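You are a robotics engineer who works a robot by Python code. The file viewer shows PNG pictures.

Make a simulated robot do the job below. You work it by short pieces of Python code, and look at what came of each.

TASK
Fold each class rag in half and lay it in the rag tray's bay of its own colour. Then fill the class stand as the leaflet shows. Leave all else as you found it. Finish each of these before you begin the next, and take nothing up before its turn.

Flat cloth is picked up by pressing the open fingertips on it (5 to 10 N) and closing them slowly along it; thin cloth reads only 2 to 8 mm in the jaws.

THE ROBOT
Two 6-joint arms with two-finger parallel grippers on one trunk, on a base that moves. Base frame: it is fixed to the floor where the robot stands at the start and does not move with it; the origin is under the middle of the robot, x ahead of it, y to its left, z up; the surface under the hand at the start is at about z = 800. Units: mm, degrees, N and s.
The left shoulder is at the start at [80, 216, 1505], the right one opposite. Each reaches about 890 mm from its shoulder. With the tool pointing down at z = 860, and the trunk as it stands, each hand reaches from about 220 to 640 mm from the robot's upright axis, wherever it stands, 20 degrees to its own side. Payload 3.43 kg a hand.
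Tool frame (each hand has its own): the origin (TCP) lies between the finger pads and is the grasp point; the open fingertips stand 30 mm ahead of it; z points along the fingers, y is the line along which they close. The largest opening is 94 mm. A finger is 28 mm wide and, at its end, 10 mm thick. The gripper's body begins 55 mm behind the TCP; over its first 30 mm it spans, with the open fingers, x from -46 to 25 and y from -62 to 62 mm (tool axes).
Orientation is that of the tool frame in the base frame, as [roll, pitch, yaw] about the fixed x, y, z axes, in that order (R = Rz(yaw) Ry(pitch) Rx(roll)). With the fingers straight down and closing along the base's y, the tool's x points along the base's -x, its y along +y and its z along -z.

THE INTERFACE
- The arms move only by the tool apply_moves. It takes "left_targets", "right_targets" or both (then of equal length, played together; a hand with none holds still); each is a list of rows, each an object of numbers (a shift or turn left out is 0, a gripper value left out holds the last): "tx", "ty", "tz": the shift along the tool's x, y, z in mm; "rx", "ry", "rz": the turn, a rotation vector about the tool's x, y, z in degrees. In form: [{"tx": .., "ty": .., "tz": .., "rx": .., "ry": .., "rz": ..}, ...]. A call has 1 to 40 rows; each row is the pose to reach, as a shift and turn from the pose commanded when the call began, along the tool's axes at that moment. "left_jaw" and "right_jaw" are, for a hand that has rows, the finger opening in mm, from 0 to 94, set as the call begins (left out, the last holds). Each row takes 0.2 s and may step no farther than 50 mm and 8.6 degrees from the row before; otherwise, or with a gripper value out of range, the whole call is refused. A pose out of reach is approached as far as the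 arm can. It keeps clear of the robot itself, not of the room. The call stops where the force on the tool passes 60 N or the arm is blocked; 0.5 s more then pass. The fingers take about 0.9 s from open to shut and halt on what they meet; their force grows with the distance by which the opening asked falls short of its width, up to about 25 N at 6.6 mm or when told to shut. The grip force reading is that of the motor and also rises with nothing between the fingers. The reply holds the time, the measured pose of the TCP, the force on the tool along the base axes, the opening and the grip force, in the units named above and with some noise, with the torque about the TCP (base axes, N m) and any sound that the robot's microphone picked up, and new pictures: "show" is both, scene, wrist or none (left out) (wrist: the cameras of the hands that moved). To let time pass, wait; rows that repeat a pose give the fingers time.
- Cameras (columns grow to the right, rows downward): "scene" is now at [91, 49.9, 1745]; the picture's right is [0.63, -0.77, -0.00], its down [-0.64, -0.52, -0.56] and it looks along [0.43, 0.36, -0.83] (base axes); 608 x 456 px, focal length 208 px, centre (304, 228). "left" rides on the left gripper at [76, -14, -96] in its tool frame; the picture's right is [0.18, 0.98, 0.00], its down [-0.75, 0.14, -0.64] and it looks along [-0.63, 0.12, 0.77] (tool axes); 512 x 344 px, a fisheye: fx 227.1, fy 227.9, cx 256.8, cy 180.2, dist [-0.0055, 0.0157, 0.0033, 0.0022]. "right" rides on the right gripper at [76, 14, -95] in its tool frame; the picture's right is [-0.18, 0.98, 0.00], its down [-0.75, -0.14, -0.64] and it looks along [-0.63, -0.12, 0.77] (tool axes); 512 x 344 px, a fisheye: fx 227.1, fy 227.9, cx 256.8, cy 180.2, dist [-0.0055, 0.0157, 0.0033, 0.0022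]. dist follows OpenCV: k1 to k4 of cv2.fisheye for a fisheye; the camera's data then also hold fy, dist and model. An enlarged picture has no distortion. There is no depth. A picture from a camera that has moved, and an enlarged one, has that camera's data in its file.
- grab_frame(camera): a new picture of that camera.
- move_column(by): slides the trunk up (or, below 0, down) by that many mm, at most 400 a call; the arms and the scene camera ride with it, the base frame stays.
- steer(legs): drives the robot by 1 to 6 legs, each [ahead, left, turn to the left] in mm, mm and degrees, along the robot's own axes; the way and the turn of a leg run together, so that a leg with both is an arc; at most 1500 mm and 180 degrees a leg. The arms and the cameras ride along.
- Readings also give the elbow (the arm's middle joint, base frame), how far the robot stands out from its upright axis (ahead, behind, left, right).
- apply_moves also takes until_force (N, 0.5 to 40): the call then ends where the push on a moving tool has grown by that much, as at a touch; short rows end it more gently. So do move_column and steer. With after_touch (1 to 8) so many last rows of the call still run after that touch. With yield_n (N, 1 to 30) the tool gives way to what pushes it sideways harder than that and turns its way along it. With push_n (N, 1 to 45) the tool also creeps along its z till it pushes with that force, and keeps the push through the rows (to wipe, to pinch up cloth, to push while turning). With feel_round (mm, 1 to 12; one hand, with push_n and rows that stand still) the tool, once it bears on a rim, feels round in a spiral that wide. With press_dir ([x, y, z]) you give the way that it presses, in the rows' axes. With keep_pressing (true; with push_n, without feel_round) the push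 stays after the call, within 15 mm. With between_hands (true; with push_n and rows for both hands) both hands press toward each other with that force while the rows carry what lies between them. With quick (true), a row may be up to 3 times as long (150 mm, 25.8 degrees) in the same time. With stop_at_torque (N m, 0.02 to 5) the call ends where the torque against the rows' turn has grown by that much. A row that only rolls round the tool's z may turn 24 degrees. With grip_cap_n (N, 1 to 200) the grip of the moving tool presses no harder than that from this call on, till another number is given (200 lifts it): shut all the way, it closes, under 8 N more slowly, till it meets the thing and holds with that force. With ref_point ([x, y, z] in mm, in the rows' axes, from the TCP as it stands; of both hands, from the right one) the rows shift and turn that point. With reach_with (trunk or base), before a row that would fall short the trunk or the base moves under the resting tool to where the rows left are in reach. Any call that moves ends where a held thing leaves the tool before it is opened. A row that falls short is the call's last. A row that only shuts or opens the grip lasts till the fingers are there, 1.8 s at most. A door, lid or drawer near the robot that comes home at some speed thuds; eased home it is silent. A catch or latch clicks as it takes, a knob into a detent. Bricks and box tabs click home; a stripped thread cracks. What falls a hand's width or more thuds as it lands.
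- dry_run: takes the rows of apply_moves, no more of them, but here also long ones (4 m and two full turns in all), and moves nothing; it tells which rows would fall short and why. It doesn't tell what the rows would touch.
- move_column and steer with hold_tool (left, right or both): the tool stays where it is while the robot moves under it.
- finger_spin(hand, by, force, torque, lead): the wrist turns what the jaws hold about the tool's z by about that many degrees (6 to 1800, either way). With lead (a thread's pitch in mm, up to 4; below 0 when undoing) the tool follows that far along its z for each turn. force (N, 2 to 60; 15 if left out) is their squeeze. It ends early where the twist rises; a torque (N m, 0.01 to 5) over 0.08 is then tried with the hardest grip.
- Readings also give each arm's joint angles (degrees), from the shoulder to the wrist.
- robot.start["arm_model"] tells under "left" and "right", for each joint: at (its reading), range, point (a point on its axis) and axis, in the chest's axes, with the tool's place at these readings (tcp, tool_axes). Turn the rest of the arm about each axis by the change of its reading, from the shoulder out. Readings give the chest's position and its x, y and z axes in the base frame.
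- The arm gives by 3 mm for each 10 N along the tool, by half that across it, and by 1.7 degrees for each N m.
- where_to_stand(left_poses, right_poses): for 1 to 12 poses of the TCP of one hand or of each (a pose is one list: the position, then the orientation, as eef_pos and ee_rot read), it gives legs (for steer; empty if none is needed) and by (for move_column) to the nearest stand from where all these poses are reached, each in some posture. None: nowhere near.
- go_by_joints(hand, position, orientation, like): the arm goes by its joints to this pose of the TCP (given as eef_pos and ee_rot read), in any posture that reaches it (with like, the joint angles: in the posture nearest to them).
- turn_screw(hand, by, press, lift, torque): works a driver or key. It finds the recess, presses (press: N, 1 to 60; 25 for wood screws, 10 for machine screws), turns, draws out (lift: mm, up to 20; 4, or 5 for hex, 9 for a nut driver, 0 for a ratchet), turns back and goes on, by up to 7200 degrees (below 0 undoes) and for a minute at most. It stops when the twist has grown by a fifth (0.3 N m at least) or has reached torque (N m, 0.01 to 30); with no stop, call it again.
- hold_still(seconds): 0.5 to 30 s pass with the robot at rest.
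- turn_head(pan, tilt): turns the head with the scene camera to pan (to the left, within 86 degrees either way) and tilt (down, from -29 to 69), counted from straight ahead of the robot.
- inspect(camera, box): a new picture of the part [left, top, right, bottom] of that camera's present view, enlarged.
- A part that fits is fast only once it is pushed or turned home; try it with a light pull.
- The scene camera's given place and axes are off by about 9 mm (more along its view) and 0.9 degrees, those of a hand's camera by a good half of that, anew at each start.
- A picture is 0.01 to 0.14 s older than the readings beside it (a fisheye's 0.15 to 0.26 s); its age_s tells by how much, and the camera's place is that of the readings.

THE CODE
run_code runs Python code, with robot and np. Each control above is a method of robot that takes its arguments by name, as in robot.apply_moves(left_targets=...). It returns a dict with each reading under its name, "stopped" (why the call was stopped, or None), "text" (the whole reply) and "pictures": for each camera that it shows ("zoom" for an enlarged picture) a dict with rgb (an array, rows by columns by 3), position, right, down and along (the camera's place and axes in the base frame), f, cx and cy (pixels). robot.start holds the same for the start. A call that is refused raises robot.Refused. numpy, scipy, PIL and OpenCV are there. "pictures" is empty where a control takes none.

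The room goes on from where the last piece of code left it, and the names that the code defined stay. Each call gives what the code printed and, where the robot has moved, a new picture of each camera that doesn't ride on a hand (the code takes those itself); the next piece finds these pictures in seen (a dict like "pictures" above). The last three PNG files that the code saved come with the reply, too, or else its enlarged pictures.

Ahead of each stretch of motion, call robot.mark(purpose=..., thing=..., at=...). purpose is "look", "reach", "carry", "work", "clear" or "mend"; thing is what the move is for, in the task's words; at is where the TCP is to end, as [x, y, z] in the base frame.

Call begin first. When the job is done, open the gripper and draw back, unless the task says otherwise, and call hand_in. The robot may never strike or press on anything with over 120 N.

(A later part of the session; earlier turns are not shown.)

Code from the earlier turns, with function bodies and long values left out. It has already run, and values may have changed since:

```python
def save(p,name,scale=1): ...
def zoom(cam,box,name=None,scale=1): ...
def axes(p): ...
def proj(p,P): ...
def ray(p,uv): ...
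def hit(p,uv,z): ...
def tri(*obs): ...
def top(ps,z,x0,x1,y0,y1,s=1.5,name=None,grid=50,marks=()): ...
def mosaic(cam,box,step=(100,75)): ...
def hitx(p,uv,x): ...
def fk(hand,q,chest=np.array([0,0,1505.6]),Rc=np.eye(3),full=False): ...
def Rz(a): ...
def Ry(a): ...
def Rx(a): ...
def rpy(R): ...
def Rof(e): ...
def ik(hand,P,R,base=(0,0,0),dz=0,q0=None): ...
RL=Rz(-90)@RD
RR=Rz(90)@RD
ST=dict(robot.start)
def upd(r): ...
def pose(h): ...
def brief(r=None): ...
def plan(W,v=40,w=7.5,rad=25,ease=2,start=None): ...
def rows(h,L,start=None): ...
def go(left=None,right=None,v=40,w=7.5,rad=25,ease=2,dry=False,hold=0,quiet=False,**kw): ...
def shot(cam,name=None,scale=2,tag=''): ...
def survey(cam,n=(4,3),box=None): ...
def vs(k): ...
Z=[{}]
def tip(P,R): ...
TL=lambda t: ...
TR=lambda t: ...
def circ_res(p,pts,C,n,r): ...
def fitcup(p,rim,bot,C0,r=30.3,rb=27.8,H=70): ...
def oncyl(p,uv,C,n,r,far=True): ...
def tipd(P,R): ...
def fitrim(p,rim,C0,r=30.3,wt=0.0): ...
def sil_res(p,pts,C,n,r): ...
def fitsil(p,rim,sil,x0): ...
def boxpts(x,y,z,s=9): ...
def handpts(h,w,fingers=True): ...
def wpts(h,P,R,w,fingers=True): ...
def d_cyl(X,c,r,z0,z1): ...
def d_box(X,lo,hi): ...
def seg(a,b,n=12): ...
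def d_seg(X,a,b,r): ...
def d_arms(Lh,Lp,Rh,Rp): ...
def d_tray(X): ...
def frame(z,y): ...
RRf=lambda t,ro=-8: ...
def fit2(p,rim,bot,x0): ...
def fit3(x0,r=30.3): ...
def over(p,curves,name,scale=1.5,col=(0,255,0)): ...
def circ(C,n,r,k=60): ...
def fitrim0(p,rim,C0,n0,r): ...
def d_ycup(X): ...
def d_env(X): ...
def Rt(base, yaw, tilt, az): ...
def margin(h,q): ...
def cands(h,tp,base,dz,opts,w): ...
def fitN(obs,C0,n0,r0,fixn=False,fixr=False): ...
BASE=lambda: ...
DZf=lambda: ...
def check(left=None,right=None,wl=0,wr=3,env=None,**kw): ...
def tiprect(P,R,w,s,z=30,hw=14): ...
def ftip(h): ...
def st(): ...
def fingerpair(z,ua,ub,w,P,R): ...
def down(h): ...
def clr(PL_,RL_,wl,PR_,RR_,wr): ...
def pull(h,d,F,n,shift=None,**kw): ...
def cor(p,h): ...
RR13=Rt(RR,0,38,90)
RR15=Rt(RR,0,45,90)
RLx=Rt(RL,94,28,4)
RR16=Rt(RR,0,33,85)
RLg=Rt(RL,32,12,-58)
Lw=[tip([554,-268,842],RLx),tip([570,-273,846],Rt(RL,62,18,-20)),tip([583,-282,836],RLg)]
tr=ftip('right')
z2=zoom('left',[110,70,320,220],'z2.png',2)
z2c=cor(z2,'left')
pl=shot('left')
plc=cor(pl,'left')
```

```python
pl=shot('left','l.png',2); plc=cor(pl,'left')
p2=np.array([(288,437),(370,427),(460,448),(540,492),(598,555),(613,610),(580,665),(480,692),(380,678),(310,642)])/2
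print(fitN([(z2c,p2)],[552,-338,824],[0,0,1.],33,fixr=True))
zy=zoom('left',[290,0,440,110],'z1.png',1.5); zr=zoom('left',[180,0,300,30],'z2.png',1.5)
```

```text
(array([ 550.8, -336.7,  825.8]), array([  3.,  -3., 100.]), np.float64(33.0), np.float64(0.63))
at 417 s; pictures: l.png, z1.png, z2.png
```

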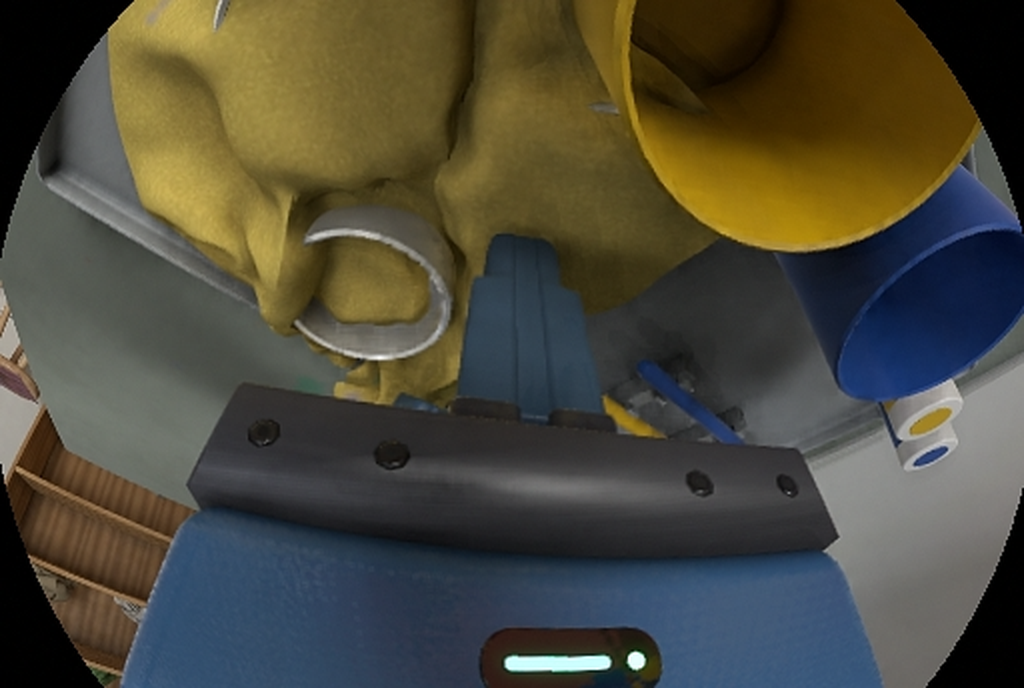

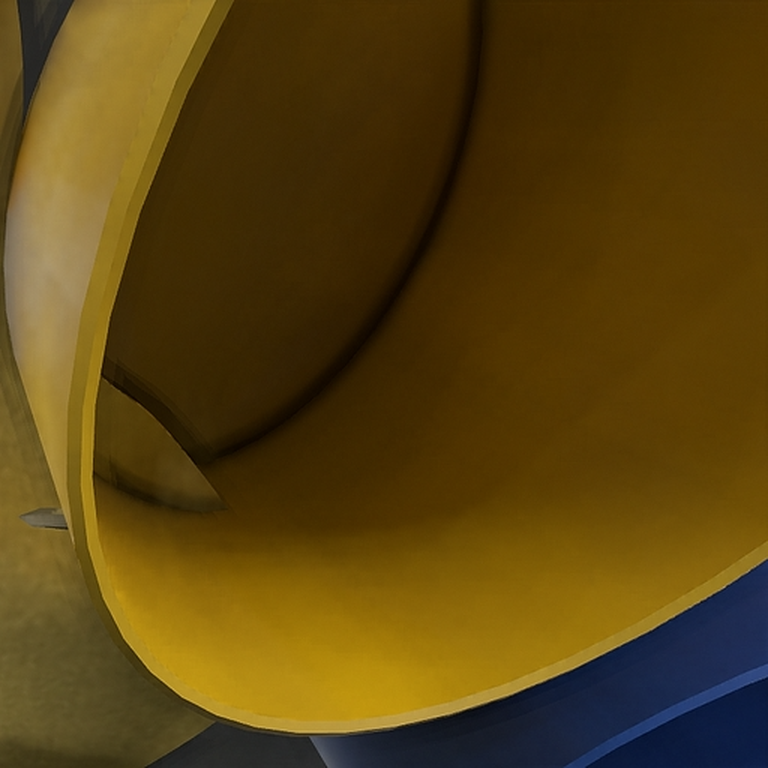

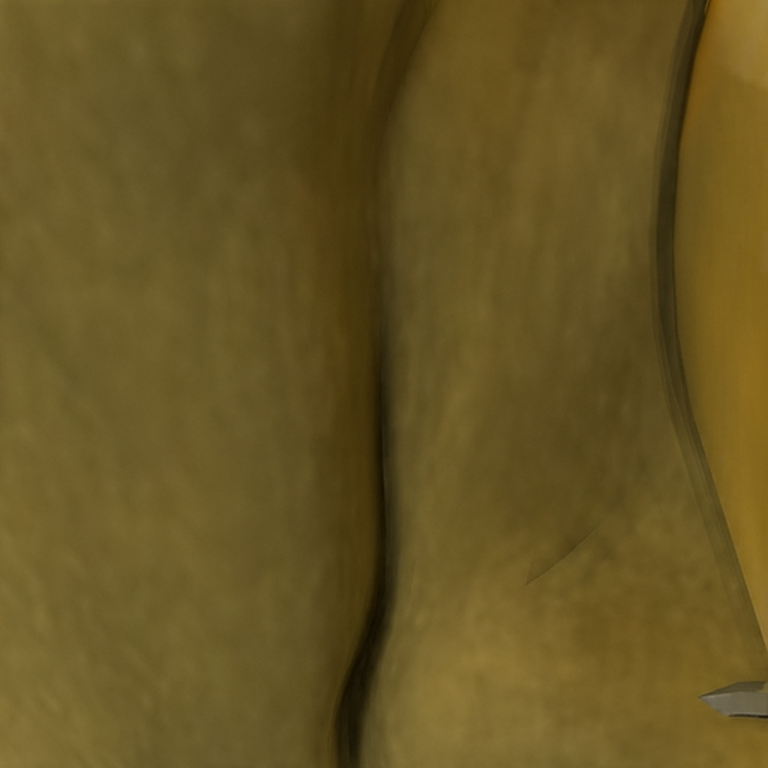

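```python
yr=np.array([(628,10),(622,60),(634,130),(680,200),(750,243),(830,248),(900,217),(960,155)])/2
o=fitN([(plc,yr)],[560,-186,886],[0,0,1.],30,fixr=True); print(o)
CYr=o[0].copy(); nYc=o[1]/np.linalg.norm(o[1]); CRd=np.array([470,-185.]); CB=np.array([618,-165.])
RLg=Rt(RL,32,10,-58)
Lw=[tip([582,-296,842],RLg),tip([578.5,-317,836],RLg)]
print(check(Lw,[pose('right')]*2,18,3,v=10,rad=8)[:,:3].round().T, clr(*tip([579,-319.5,815.5],RLg),18,*pose('right'),3))
robot.mark(purpose='reach',thing='dish under the yellow rag, to steady it',at=[float(v) for v in tip([579,-319.5,815.5],RLg)[0]])
r=go(left=Lw,v=10,ease=1,rad=8,left_jaw=19)
z2=zoom('left',[170,70,340,200],'z2.png',2)
z2c=cor(z2,'left'); top([z2c],825,490,620,-385,-255,s=6,name='t1.png',grid=10); st()
```

```text
(array([ 558.4, -193.6,  878.4]), array([ -6.,  -1., 100.]), np.float64(30.0), np.float64(0.17))
rows 6 min envL,envR,arms,-ikL,-ikR [37. 37. 19. -0. -0.] at [0 0 5 5 0]
[[37. 43. 48. 49. 49. 50.]
 [37. 37. 37. 37. 37. 37.]
 [48. 44. 36. 28. 22. 19.]] {'ik': (0, 0), 'elbow': (30, 57), 'env': (34, 37), 'arms': 20, 'zmin': (813, 824)}
t 418.2 stopped: None chest [   0.5 -150.2 1373.2]
  left [ 575.4 -313.4  863.2] [-179.9   10.3  122.2] F [0.1 0.2 0.3] w 19.0 g 0.1 q [-36.  44.  39.   4. -74. -22.]
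  right [ 605.7 -383.6  857.6] [-176.8   32.7  -89.1] F [ 0.3 -0.1 -0.5] w 1.8 g 24.6 q [  14.   30.   58.   32.  -93. -104.]
  > left joints allow a turn about the tool's z of: [150.0, -190.0]
t 418.2 None | L tip [ 578.2 -318.   833.7] F [0.1, 0.2, 0.3] w 19.0 | R tip [ 607.1 -367.4  832.4] F [0.3, -0.1, -0.5] w 1.8
at 418 s; pictures: scene, z2.png, t1.png
```

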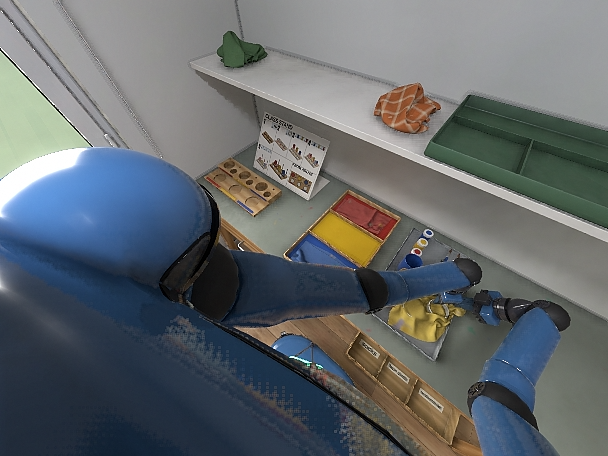

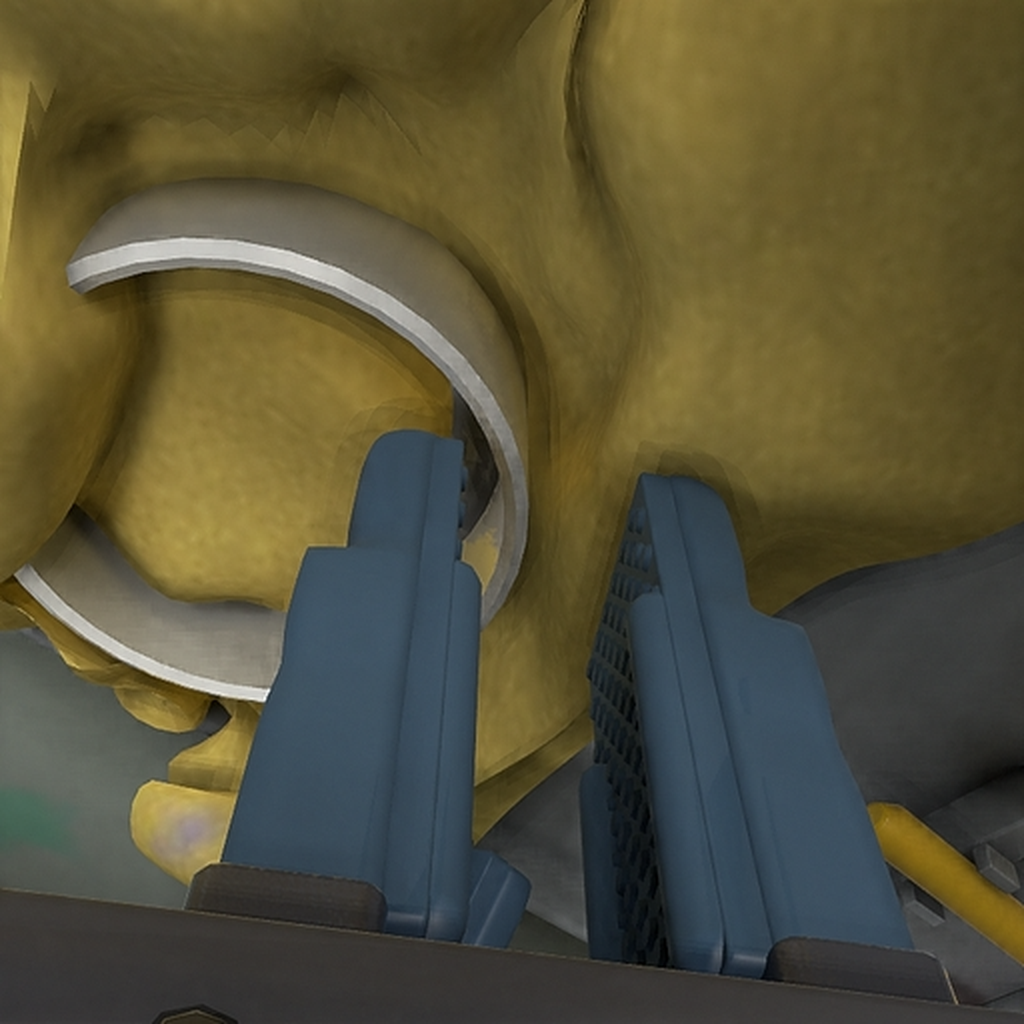

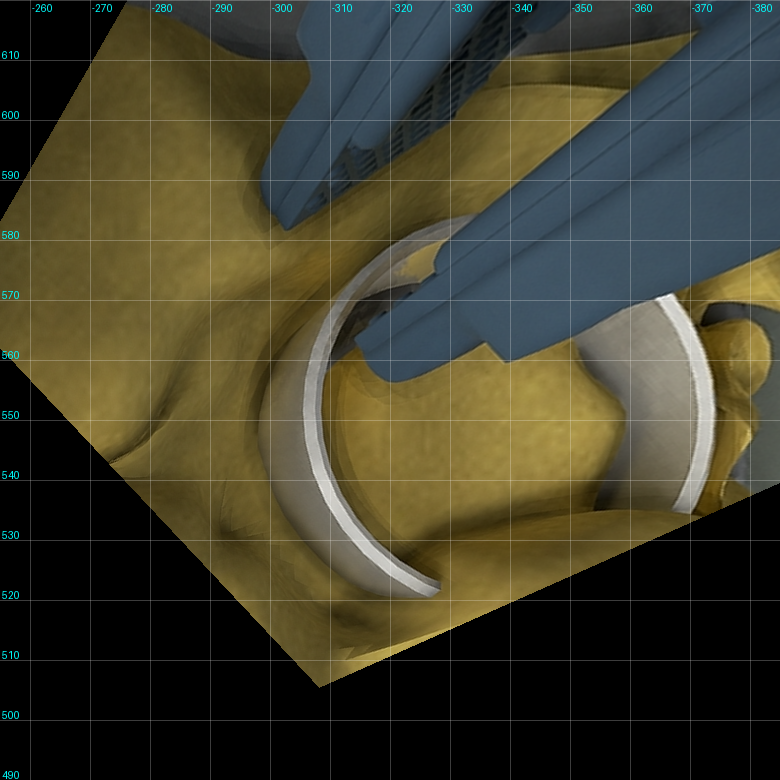

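```python
r=go(left=[tip([578,-321,816],RLg)],v=7,ease=1,until_force=8)
ok=r['stopped'] is None
if ok:
    r=upd(robot.apply_moves(left_targets=Z*2,left_jaw=0,grip_cap_n=20)); st()
    ok=3.5<r['left_gripper_width']<10
if ok:
    tl=ftip('left'); tr=ftip('right')
    r=go(left=[tip(tl+np.array([0,15,0.5]),pose('left')[1])],right=[tip(tr+np.array([-12,8,-4]),pose('right')[1])],v=6,ease=1,until_force=6)
    ok=r['stopped'] is None
if ok:
    robot.mark(purpose='mend',thing='yellow rag caught in a dish',at=[float(v) for v in pose('right')[0]+np.array([2,-35,2])])
    pull('right',[0.06,-1,0.06],23,11)
    print([l for l in ST['text'].splitlines() if 'mean' in l or 'sound' in l or 'stop' in l], ST['right_joint angles'])
z2=zoom('left',[130,70,340,210],'z2.png',2); z1=zoom('right',[230,80,430,220],'z1.png',2)
```

```text
t 419.4 stopped: None chest [   0.6 -150.1 1373.3]
  left [ 575.4 -314.3  845.7] [-179.9   10.3  122.2] F [ 0.2 -0.1 -0.3] w 19.0 g 0.0 q [-36.  47.  31.   4. -68. -23.]
  right [ 605.8 -383.6  857.5] [-176.8   32.7  -89.1] F [ 0.  -0.3 -0.4] w 1.8 g 24.9 q [  14.   30.   58.   32.  -93. -104.]
  > left joints allow a turn about the tool's z of: [150.0, -190.0]
t 420.7 None | L tip [ 578.  -318.3  816.5] F [0.0, -0.6, 2.0] w 6.1 | R tip [ 607.1 -367.3  832.3] F [-0.7, 0.0, -0.2] w 1.8
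t 421.9 stopped: None chest [   0.4 -150.1 1373.3]
  left [ 575.5 -299.6  846. ] [179.7  10.2 122.1] F [ 0.1 -1.8  1.4] w 6.1 g 21.5 q [-35.  43.  39.   4. -72. -24.]
  right [ 593.8 -375.8  854.8] [-176.8   32.7  -89.1] F [-0.5 -0.3 -0.2] w 1.8 g 25.5 q [  14.   28.   62.   32.  -94. -103.]
  > left joints allow a turn about the tool's z of: [140.0, -190.0]
  > right joints allow a turn about the tool's z of: [270.0, -70.0]
t 424.4 None | L tip [ 579.8 -309.   818.3] F [2.4, -11.1, 1.5] w 6.1 | R tip [ 594.7 -393.3  831.9] F [-3.6, 11.2, 0.0] w 1.8
['left_mean force: [1.49, -5.41, 1.3]', 'right_mean force: [-1.83, 6.55, 0.29]'] [17.5, 30.1, 0.0, 57.2, 33.0, -95.2, -106.8]
at 425 s; pictures: scene, z2.png, z1.png
```

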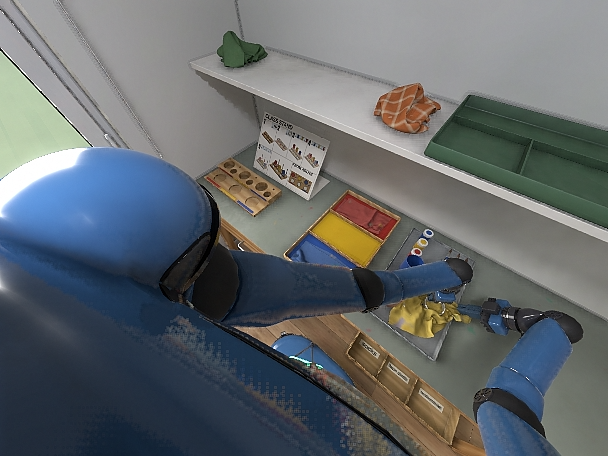

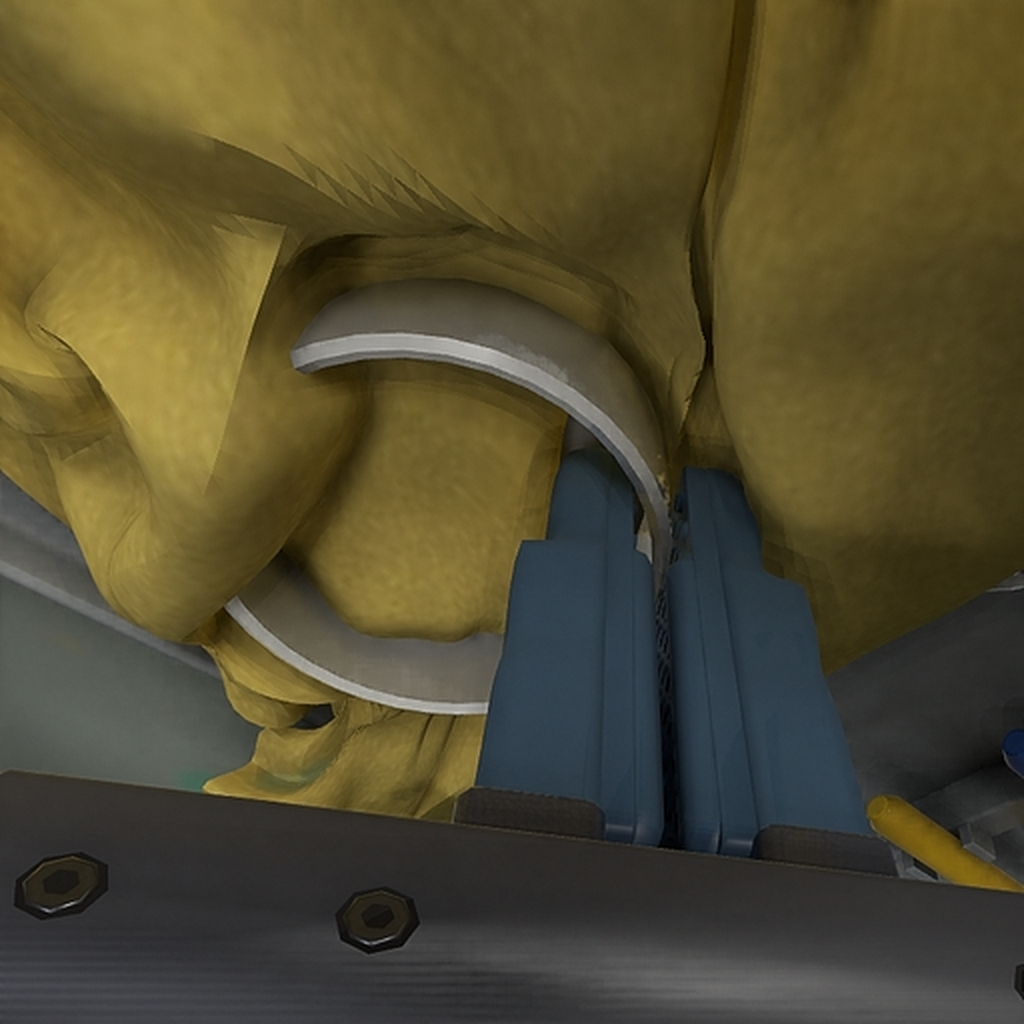

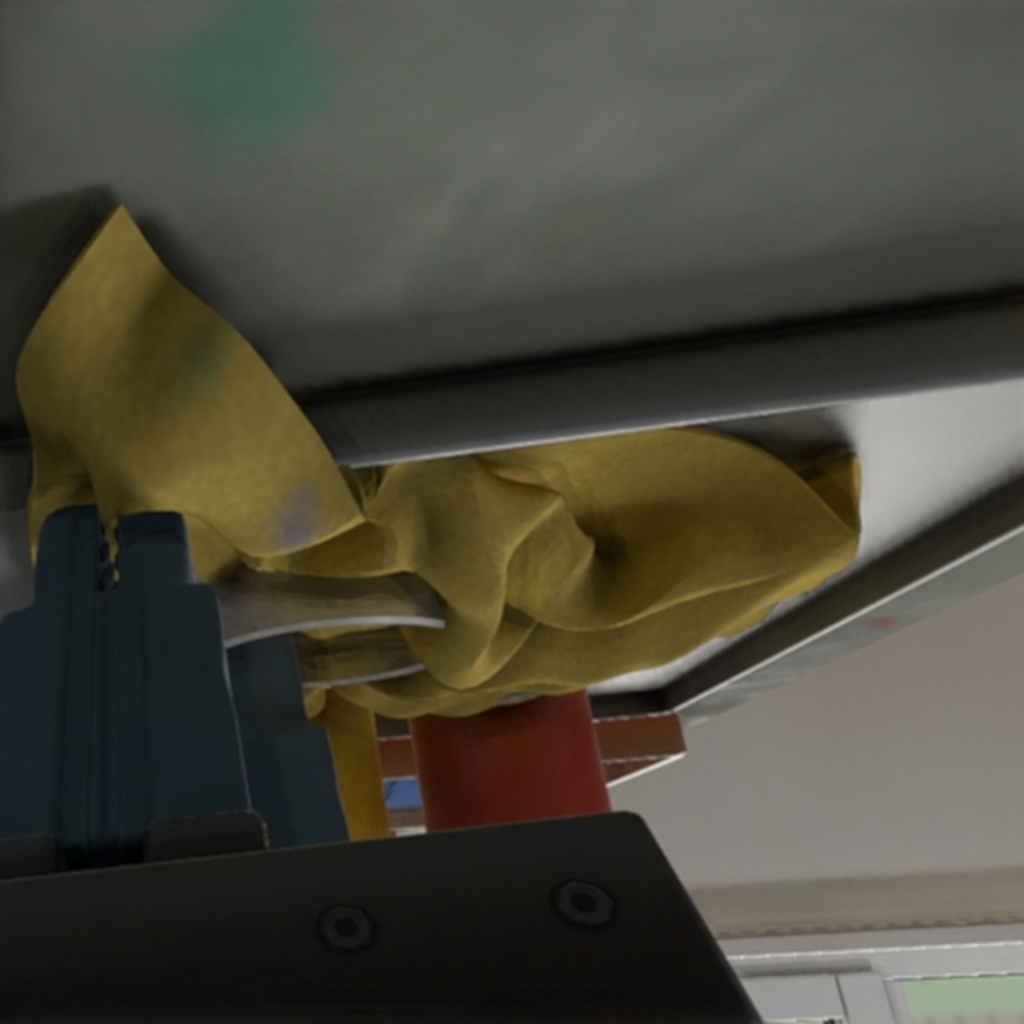

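```python
pull('right',[0.1,-1,0.04],27,8)
print([l for l in ST['text'].splitlines() if 'mean' in l or 'sound' in l or 'stop' in l], ST['right_joint angles'])
z2=zoom('left',[130,70,340,210],'z2.png',2); z1=zoom('right',[230,80,430,220],'z1.png',2); z3=zoom('scene',[405,280,475,335],'z3.png',1.7)
```

```text
t 426.9 None | L tip [ 580.6 -311.9  819.8] F [4.5, -20.4, 1.2] w 6.1 | R tip [ 594.4 -406.6  831.1] F [-5.1, 20.5, -1.1] w 1.8
['left_mean force: [4.23, -16.04, 1.02]', 'right_mean force: [-4.65, 17.16, -0.79]'] [19.1, 31.7, 0.0, 54.1, 33.4, -95.5, -108.6]
at 428 s; pictures: scene, z2.png, z1.png, z3.png
```

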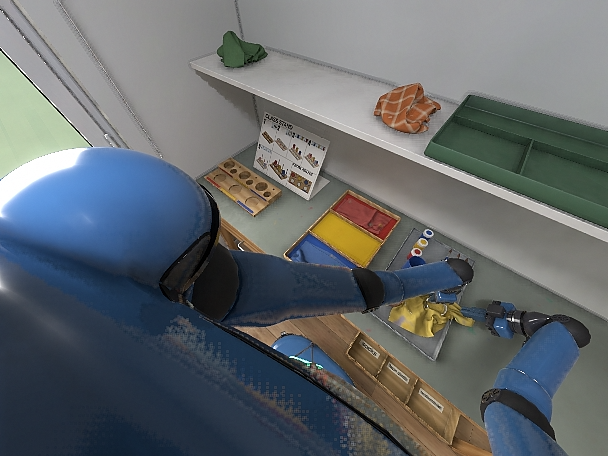

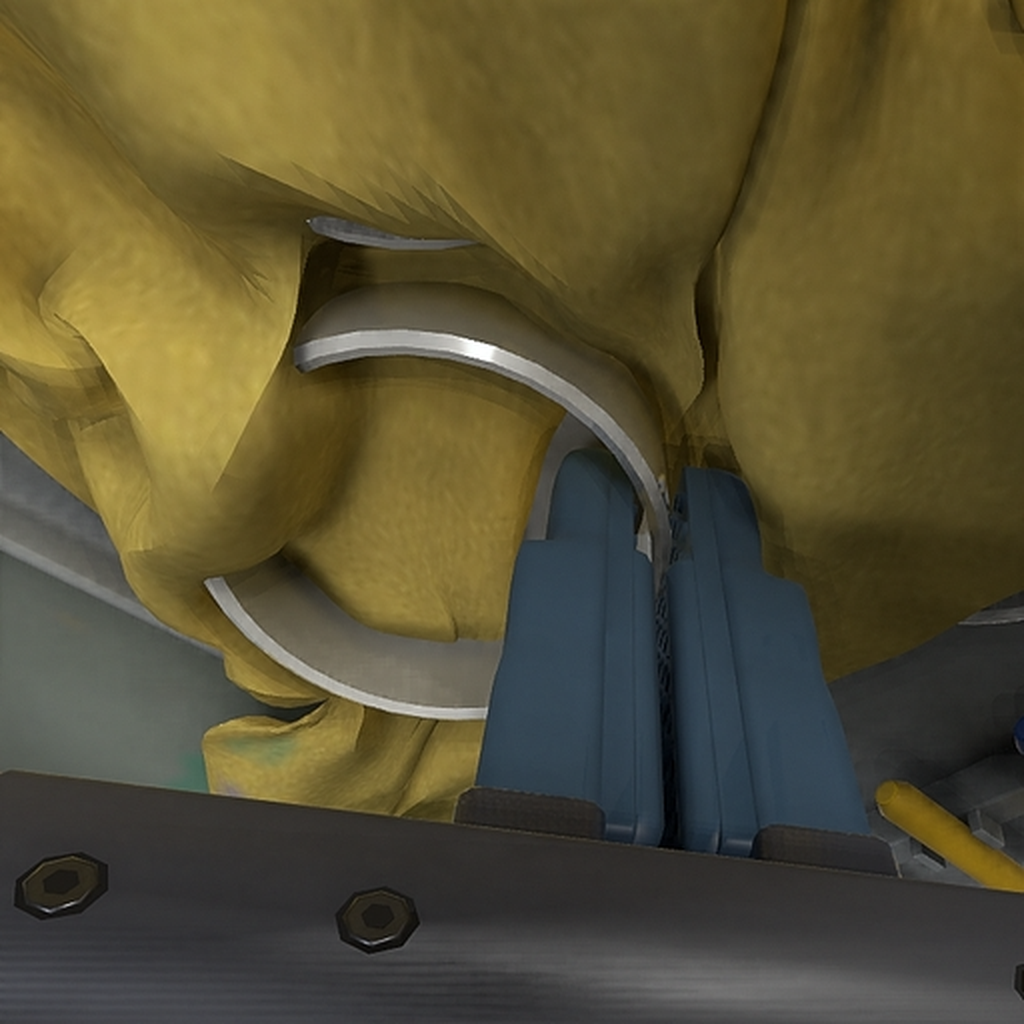

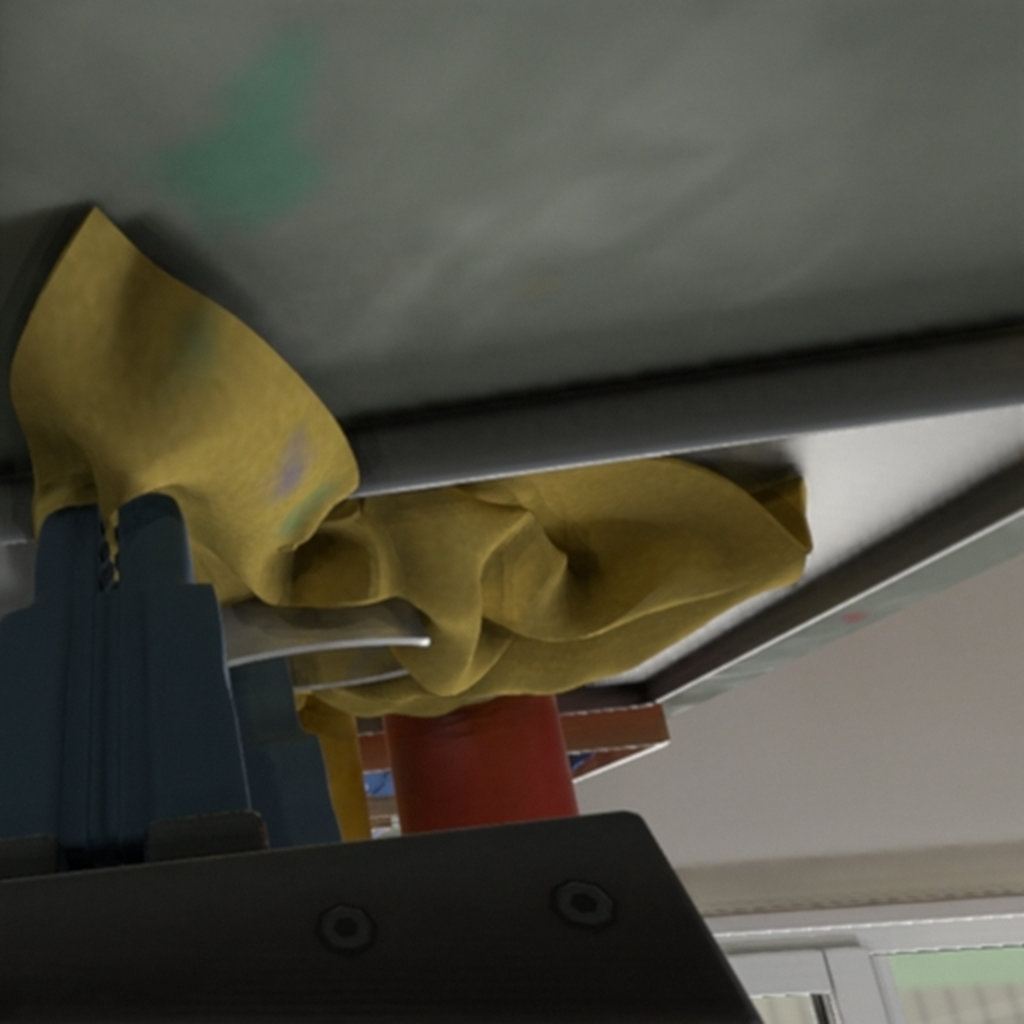

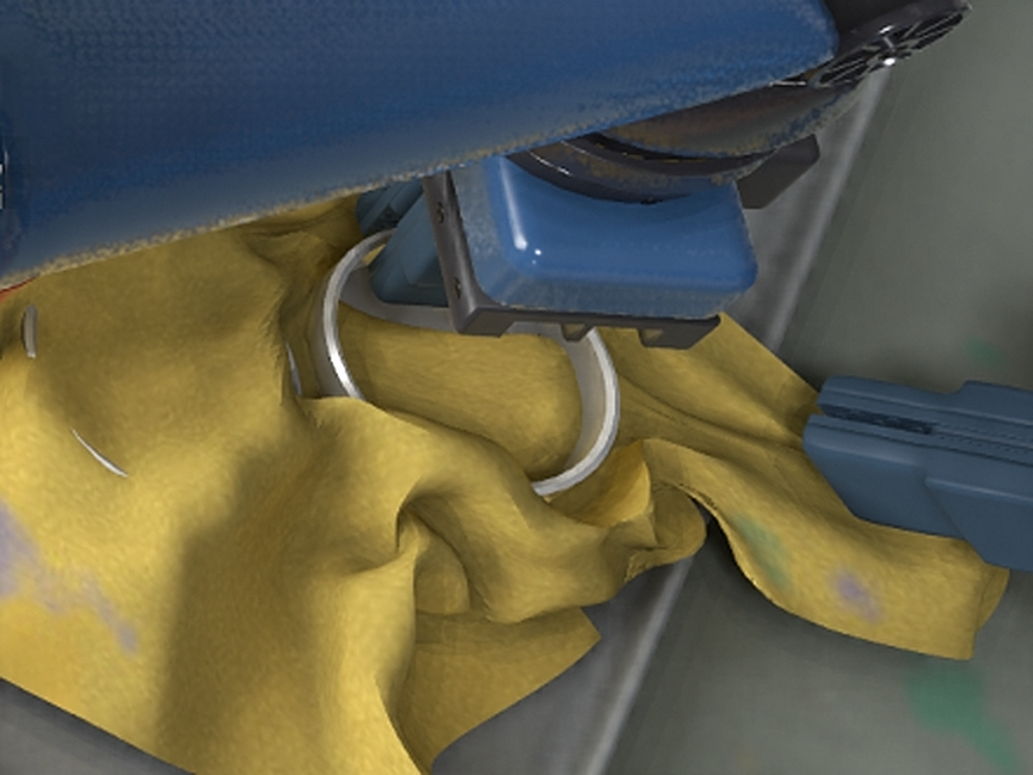

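```python
def wallpt(p,uv,C,r=31.6):
    d=ray(p,np.array(uv,float)); O=np.array(p['position']); ts=np.linspace(40,300,2600); X=O+ts[:,None]*d
    rr=np.hypot(X[:,0]-C[0],X[:,1]-C[1]); i=np.where((rr[:-1]<r)&(rr[1:]>=r))[0]
    if not len(i): return None
    i=i[-1]; return np.round(X[i],1), round(float(np.degrees(np.arctan2(X[i,1]-C[1],X[i,0]-C[0]))))
z2c=cor(z2,'left')
p2=np.array([(298,358),(400,341),(500,358),(590,412),(650,490),(215,588),(270,655),(360,700),(470,713)])/2
o=fitN([(z2c,p2)],[552,-330,824],[0,0,1.],33,fixr=True); print(o, wallpt(z2c,(457/2,640/2),o[0]))
tr=ftip('right')
robot.mark(purpose='mend',thing='yellow rag caught in a dish',at=[float(v) for v in tip([562,-345,880],RR13)[0]])
r=go(right=[tip(tr+np.array([-3,40,6]),pose('right')[1])],v=14,ease=1)
r=upd(robot.apply_moves(left_targets=Z*3,push_n=6,press_dir=down('left'),keep_pressing=True)); st()
for t in ([575,-345,852],[562,-340,868],[560,-340,885]): print(t,clr(*pose('left'),6,*tip(t,RR15),3)['arms'],clr(*pose('left'),6,*tip(t,RR13),3)['arms'])
z2=zoom('left',[130,70,340,210],'z2.png',2)
```

```text
(array([ 555.4, -328.6,  826.6]), array([ 4., 12., 99.]), np.float64(33.0), np.float64(0.32)) (array([ 574. , -354.1,  812.8]), -54)
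t 429.5 stopped: None chest [   0.3 -150.2 1373.3]
  left [ 574.9 -299.5  845.5] [179.8   9.9 121.8] F [ 0.9 -1.9  1.3] w 5.6 g 21.2 q [-35.  43.  38.   4. -72. -24.]
  right [ 595.3 -393.1  863. ] [-177.    32.9  -89.3] F [-1.   0.7  1.2] w 1.8 g 25.3 q [  16.   29.   61.   32.  -96. -104.]
  > right joints allow a turn about the tool's z of: [270.0, -60.0]
t 430.4 None | L tip [ 577.8 -304.2  815.6] F [0.5, -0.4, 3.7] w 5.6 | R tip [ 594.1 -375.2  837.2] F [-0.2, 0.2, 0.0] w 1.8
[575, -345, 852] 14 12
[562, -340, 868] 11 9
[560, -340, 885] 4 4
at 431 s; pictures: scene, z2.png
```

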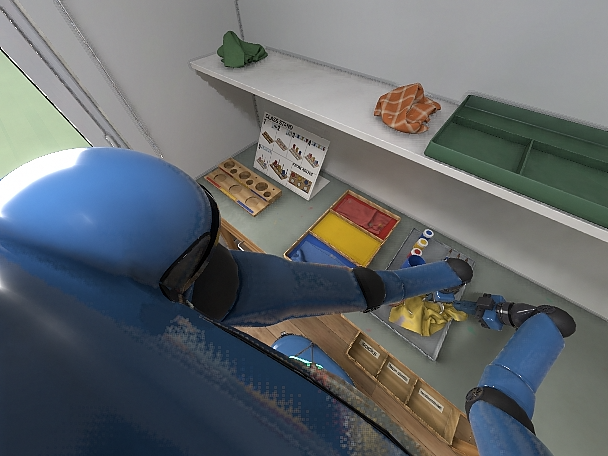

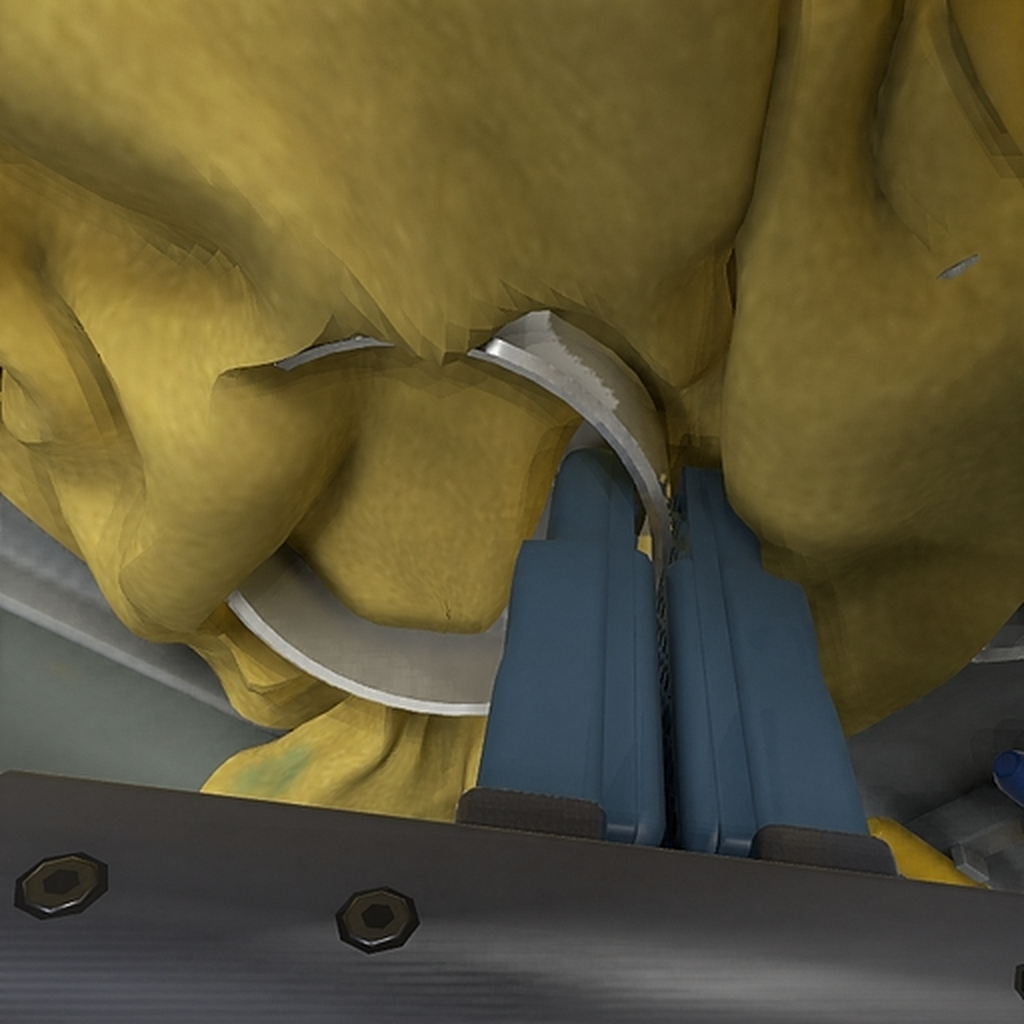

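```python
Rw=[tip([578,-352,850],RR15),tip([568,-345,868],RR15),tip([567,-347,890],RR15)]
print(check([pose('left')]*3,Rw,6,3,v=5)[:,:3].round().T)
r=go(right=Rw,v=4.5,ease=0,rad=8,until_force=4)
z2=zoom('left',[130,70,340,210],'z2.png',2); z1=zoom('right',[200,40,400,200],'z1.png',2); z3=zoom('scene',[405,280,475,335],'z3.png',1.7); st()
```

```text
rows 16 min envL,envR,arms,-ikL,-ikR [27. 53.  6. -0. -0.] at [ 0  0 15  0 14]
[[27. 27. 27. 27. 27. 27. 27. 27. 27. 27. 27. 27. 27. 27. 27. 27.]
 [53. 55. 57. 60. 62. 65. 67. 70. 72. 75. 78. 81. 84. 87. 89. 90.]
 [41. 38. 34. 30. 27. 24. 21. 20. 19. 19. 19. 15. 12.  9.  7.  6.]]
t 433.8 stopped: stopped in row 11 (right hand): the force on the tool changed by as much as was asked; the commanded pose now lies on the row's line, as far along as the tool got chest [   1.1 -149.5 1373.4]
  left [ 574.8 -299.6  845.3] [179.9  10.  121.8] F [-0.5 -1.   6.3] w 5.6 g 21.7 q [-35.  43.  38.   4. -72. -24.]
  right [ 572.  -368.2  882.6] [-180.    44.9  -90. ] F [ 1.2 -0.6 -3. ] w 1.8 g 25.1 q [  17.   27.   63.   44. -101. -102.]
  > right joints allow a turn about the tool's z of: [270.0, -70.0]
  > stopped in row 11 (right hand): the force on the tool changed by as much as was asked; the commanded pose now lies on the row's line, as far along as the tool got
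t 433.8 stopped in row 11 (right hand): the force on the tool changed by as much as was asked; the commanded pose now lies on the row's line, as far along as the tool got | L tip [ 577.6 -304.   815.8] F [-0.5, -1.0, 6.3] w 5.6 | R tip [ 572.  -347.   861.3] F [1.2, -0.6, -3.0] w 1.8
at 434 s; pictures: scene, z2.png, z1.png, z3.png
```

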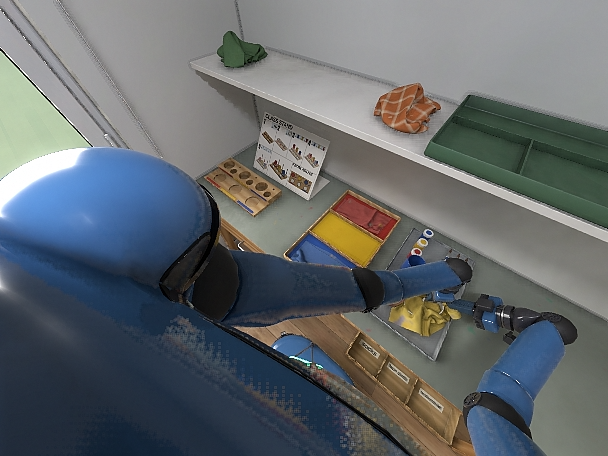

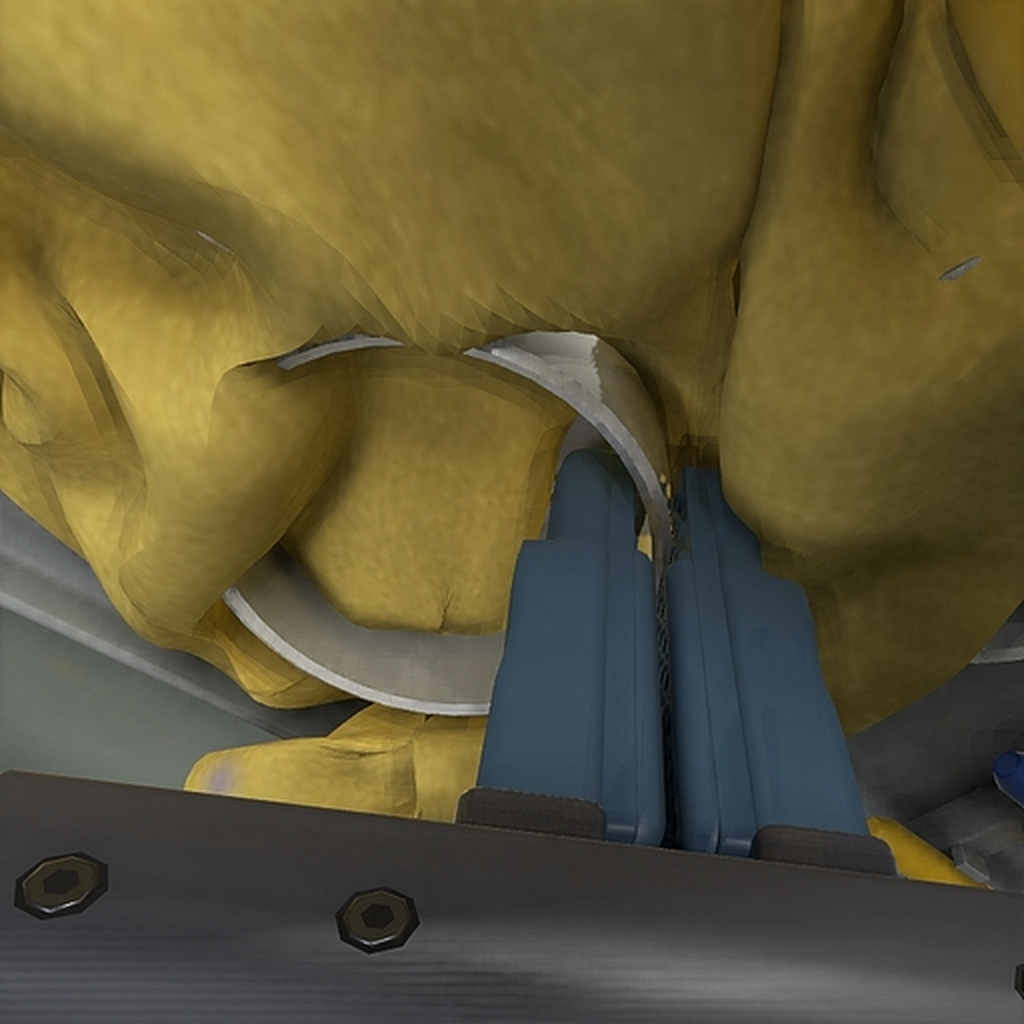

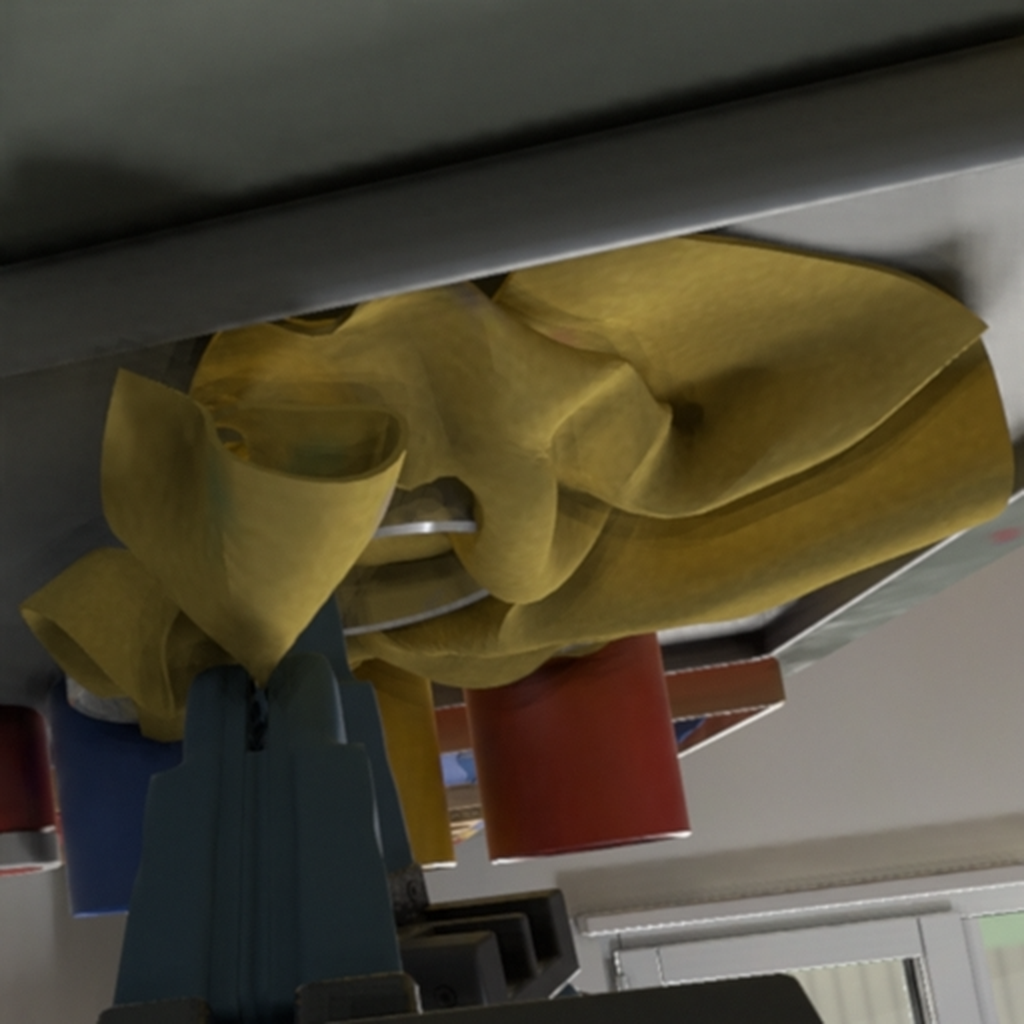

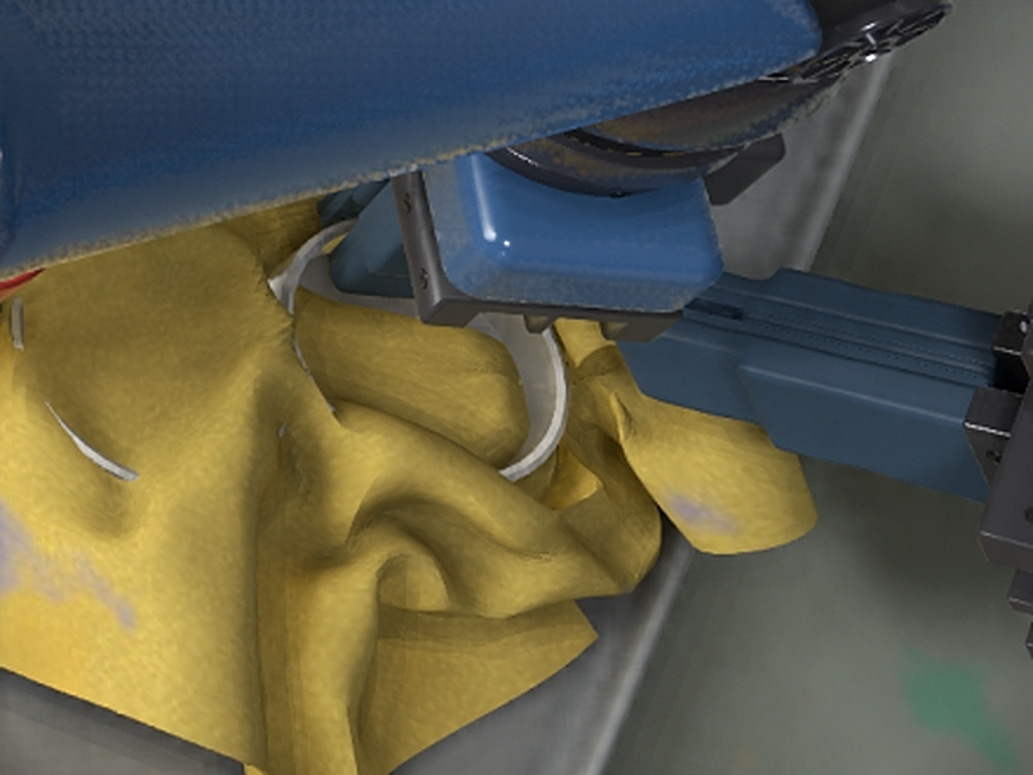

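```python
RR17=Rt(RR,0,16,88)
Rw=[tip([580,-368,850],Rt(RR,0,35,88)),tip([588,-398,826],RR17)]
print(check([pose('left')]*2,Rw,6,3,v=12)[:,:3].round().T)
robot.mark(purpose='mend',thing='yellow rag caught in a dish',at=[float(v) for v in Rw[-1][0]+np.array([5,-30,0])])
r=go(right=Rw,v=12,ease=1,rad=12)
r=upd(robot.apply_moves(left_targets=Z*2,push_n=10,press_dir=down('left'),keep_pressing=True)); st()
pull('right',[0.17,-0.98,0.0],34,14)
print([l for l in ST['text'].splitlines() if 'mean' in l or 'sound' in l or 'stop' in l], ST['right_joint angles'])
z2=zoom('left',[130,70,340,210],'z2.png',2); z1=zoom('right',[200,90,400,230],'z1.png',2); z3=zoom('scene',[405,280,475,335],'z3.png',1.7)
```

```text
rows 7 min envL,envR,arms,-ikL,-ikR [27. 62. 20. -0. -0.] at [0 4 0 0 0]
[[27. 27. 27. 27. 27. 27. 27.]
 [71. 70. 67. 64. 62. 63. 64.]
 [20. 26. 34. 40. 37. 35. 34.]]
t 435.5 stopped: None chest [  -1.2 -148.5 1372.8]
  left [ 575.7 -302.1  845.9] [-179.9   10.9  122. ] F [ 1.  -7.6  3.6] w 5.6 g 21.5 q [-35.  43.  37.   4. -71. -24.]
  right [ 587.4 -402.8  856.1] [-179.5   16.8  -89.7] F [-3.1  8.6  2.7] w 1.8 g 25.1 q [  11.   27.   68.   17.  -97. -100.]
  > right joints allow a turn about the tool's z of: [270.0, -70.0]
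t 436.1 None | L tip [ 578.8 -307.   816.2] F [2.8, -6.9, 10.7] w 5.6 | R tip [ 587.6 -394.   827.5] F [-2.3, 8.5, 2.4] w 1.8
t 439.3 None | L tip [ 582.8 -315.8  817.2] F [6.1, -25.5, 10.5] w 6.1 | R tip [ 589.8 -419.4  823.8] F [-5.4, 28.5, -1.9] w 1.9
['left_mean force: [4.13, -19.29, 8.67]', 'right_mean force: [-4.97, 21.6, -0.6]'] [14.1, 28.9, 0.0, 63.0, 17.7, -96.5, -103.3]
at 439 s; pictures: scene, z2.png, z1.png, z3.png
```

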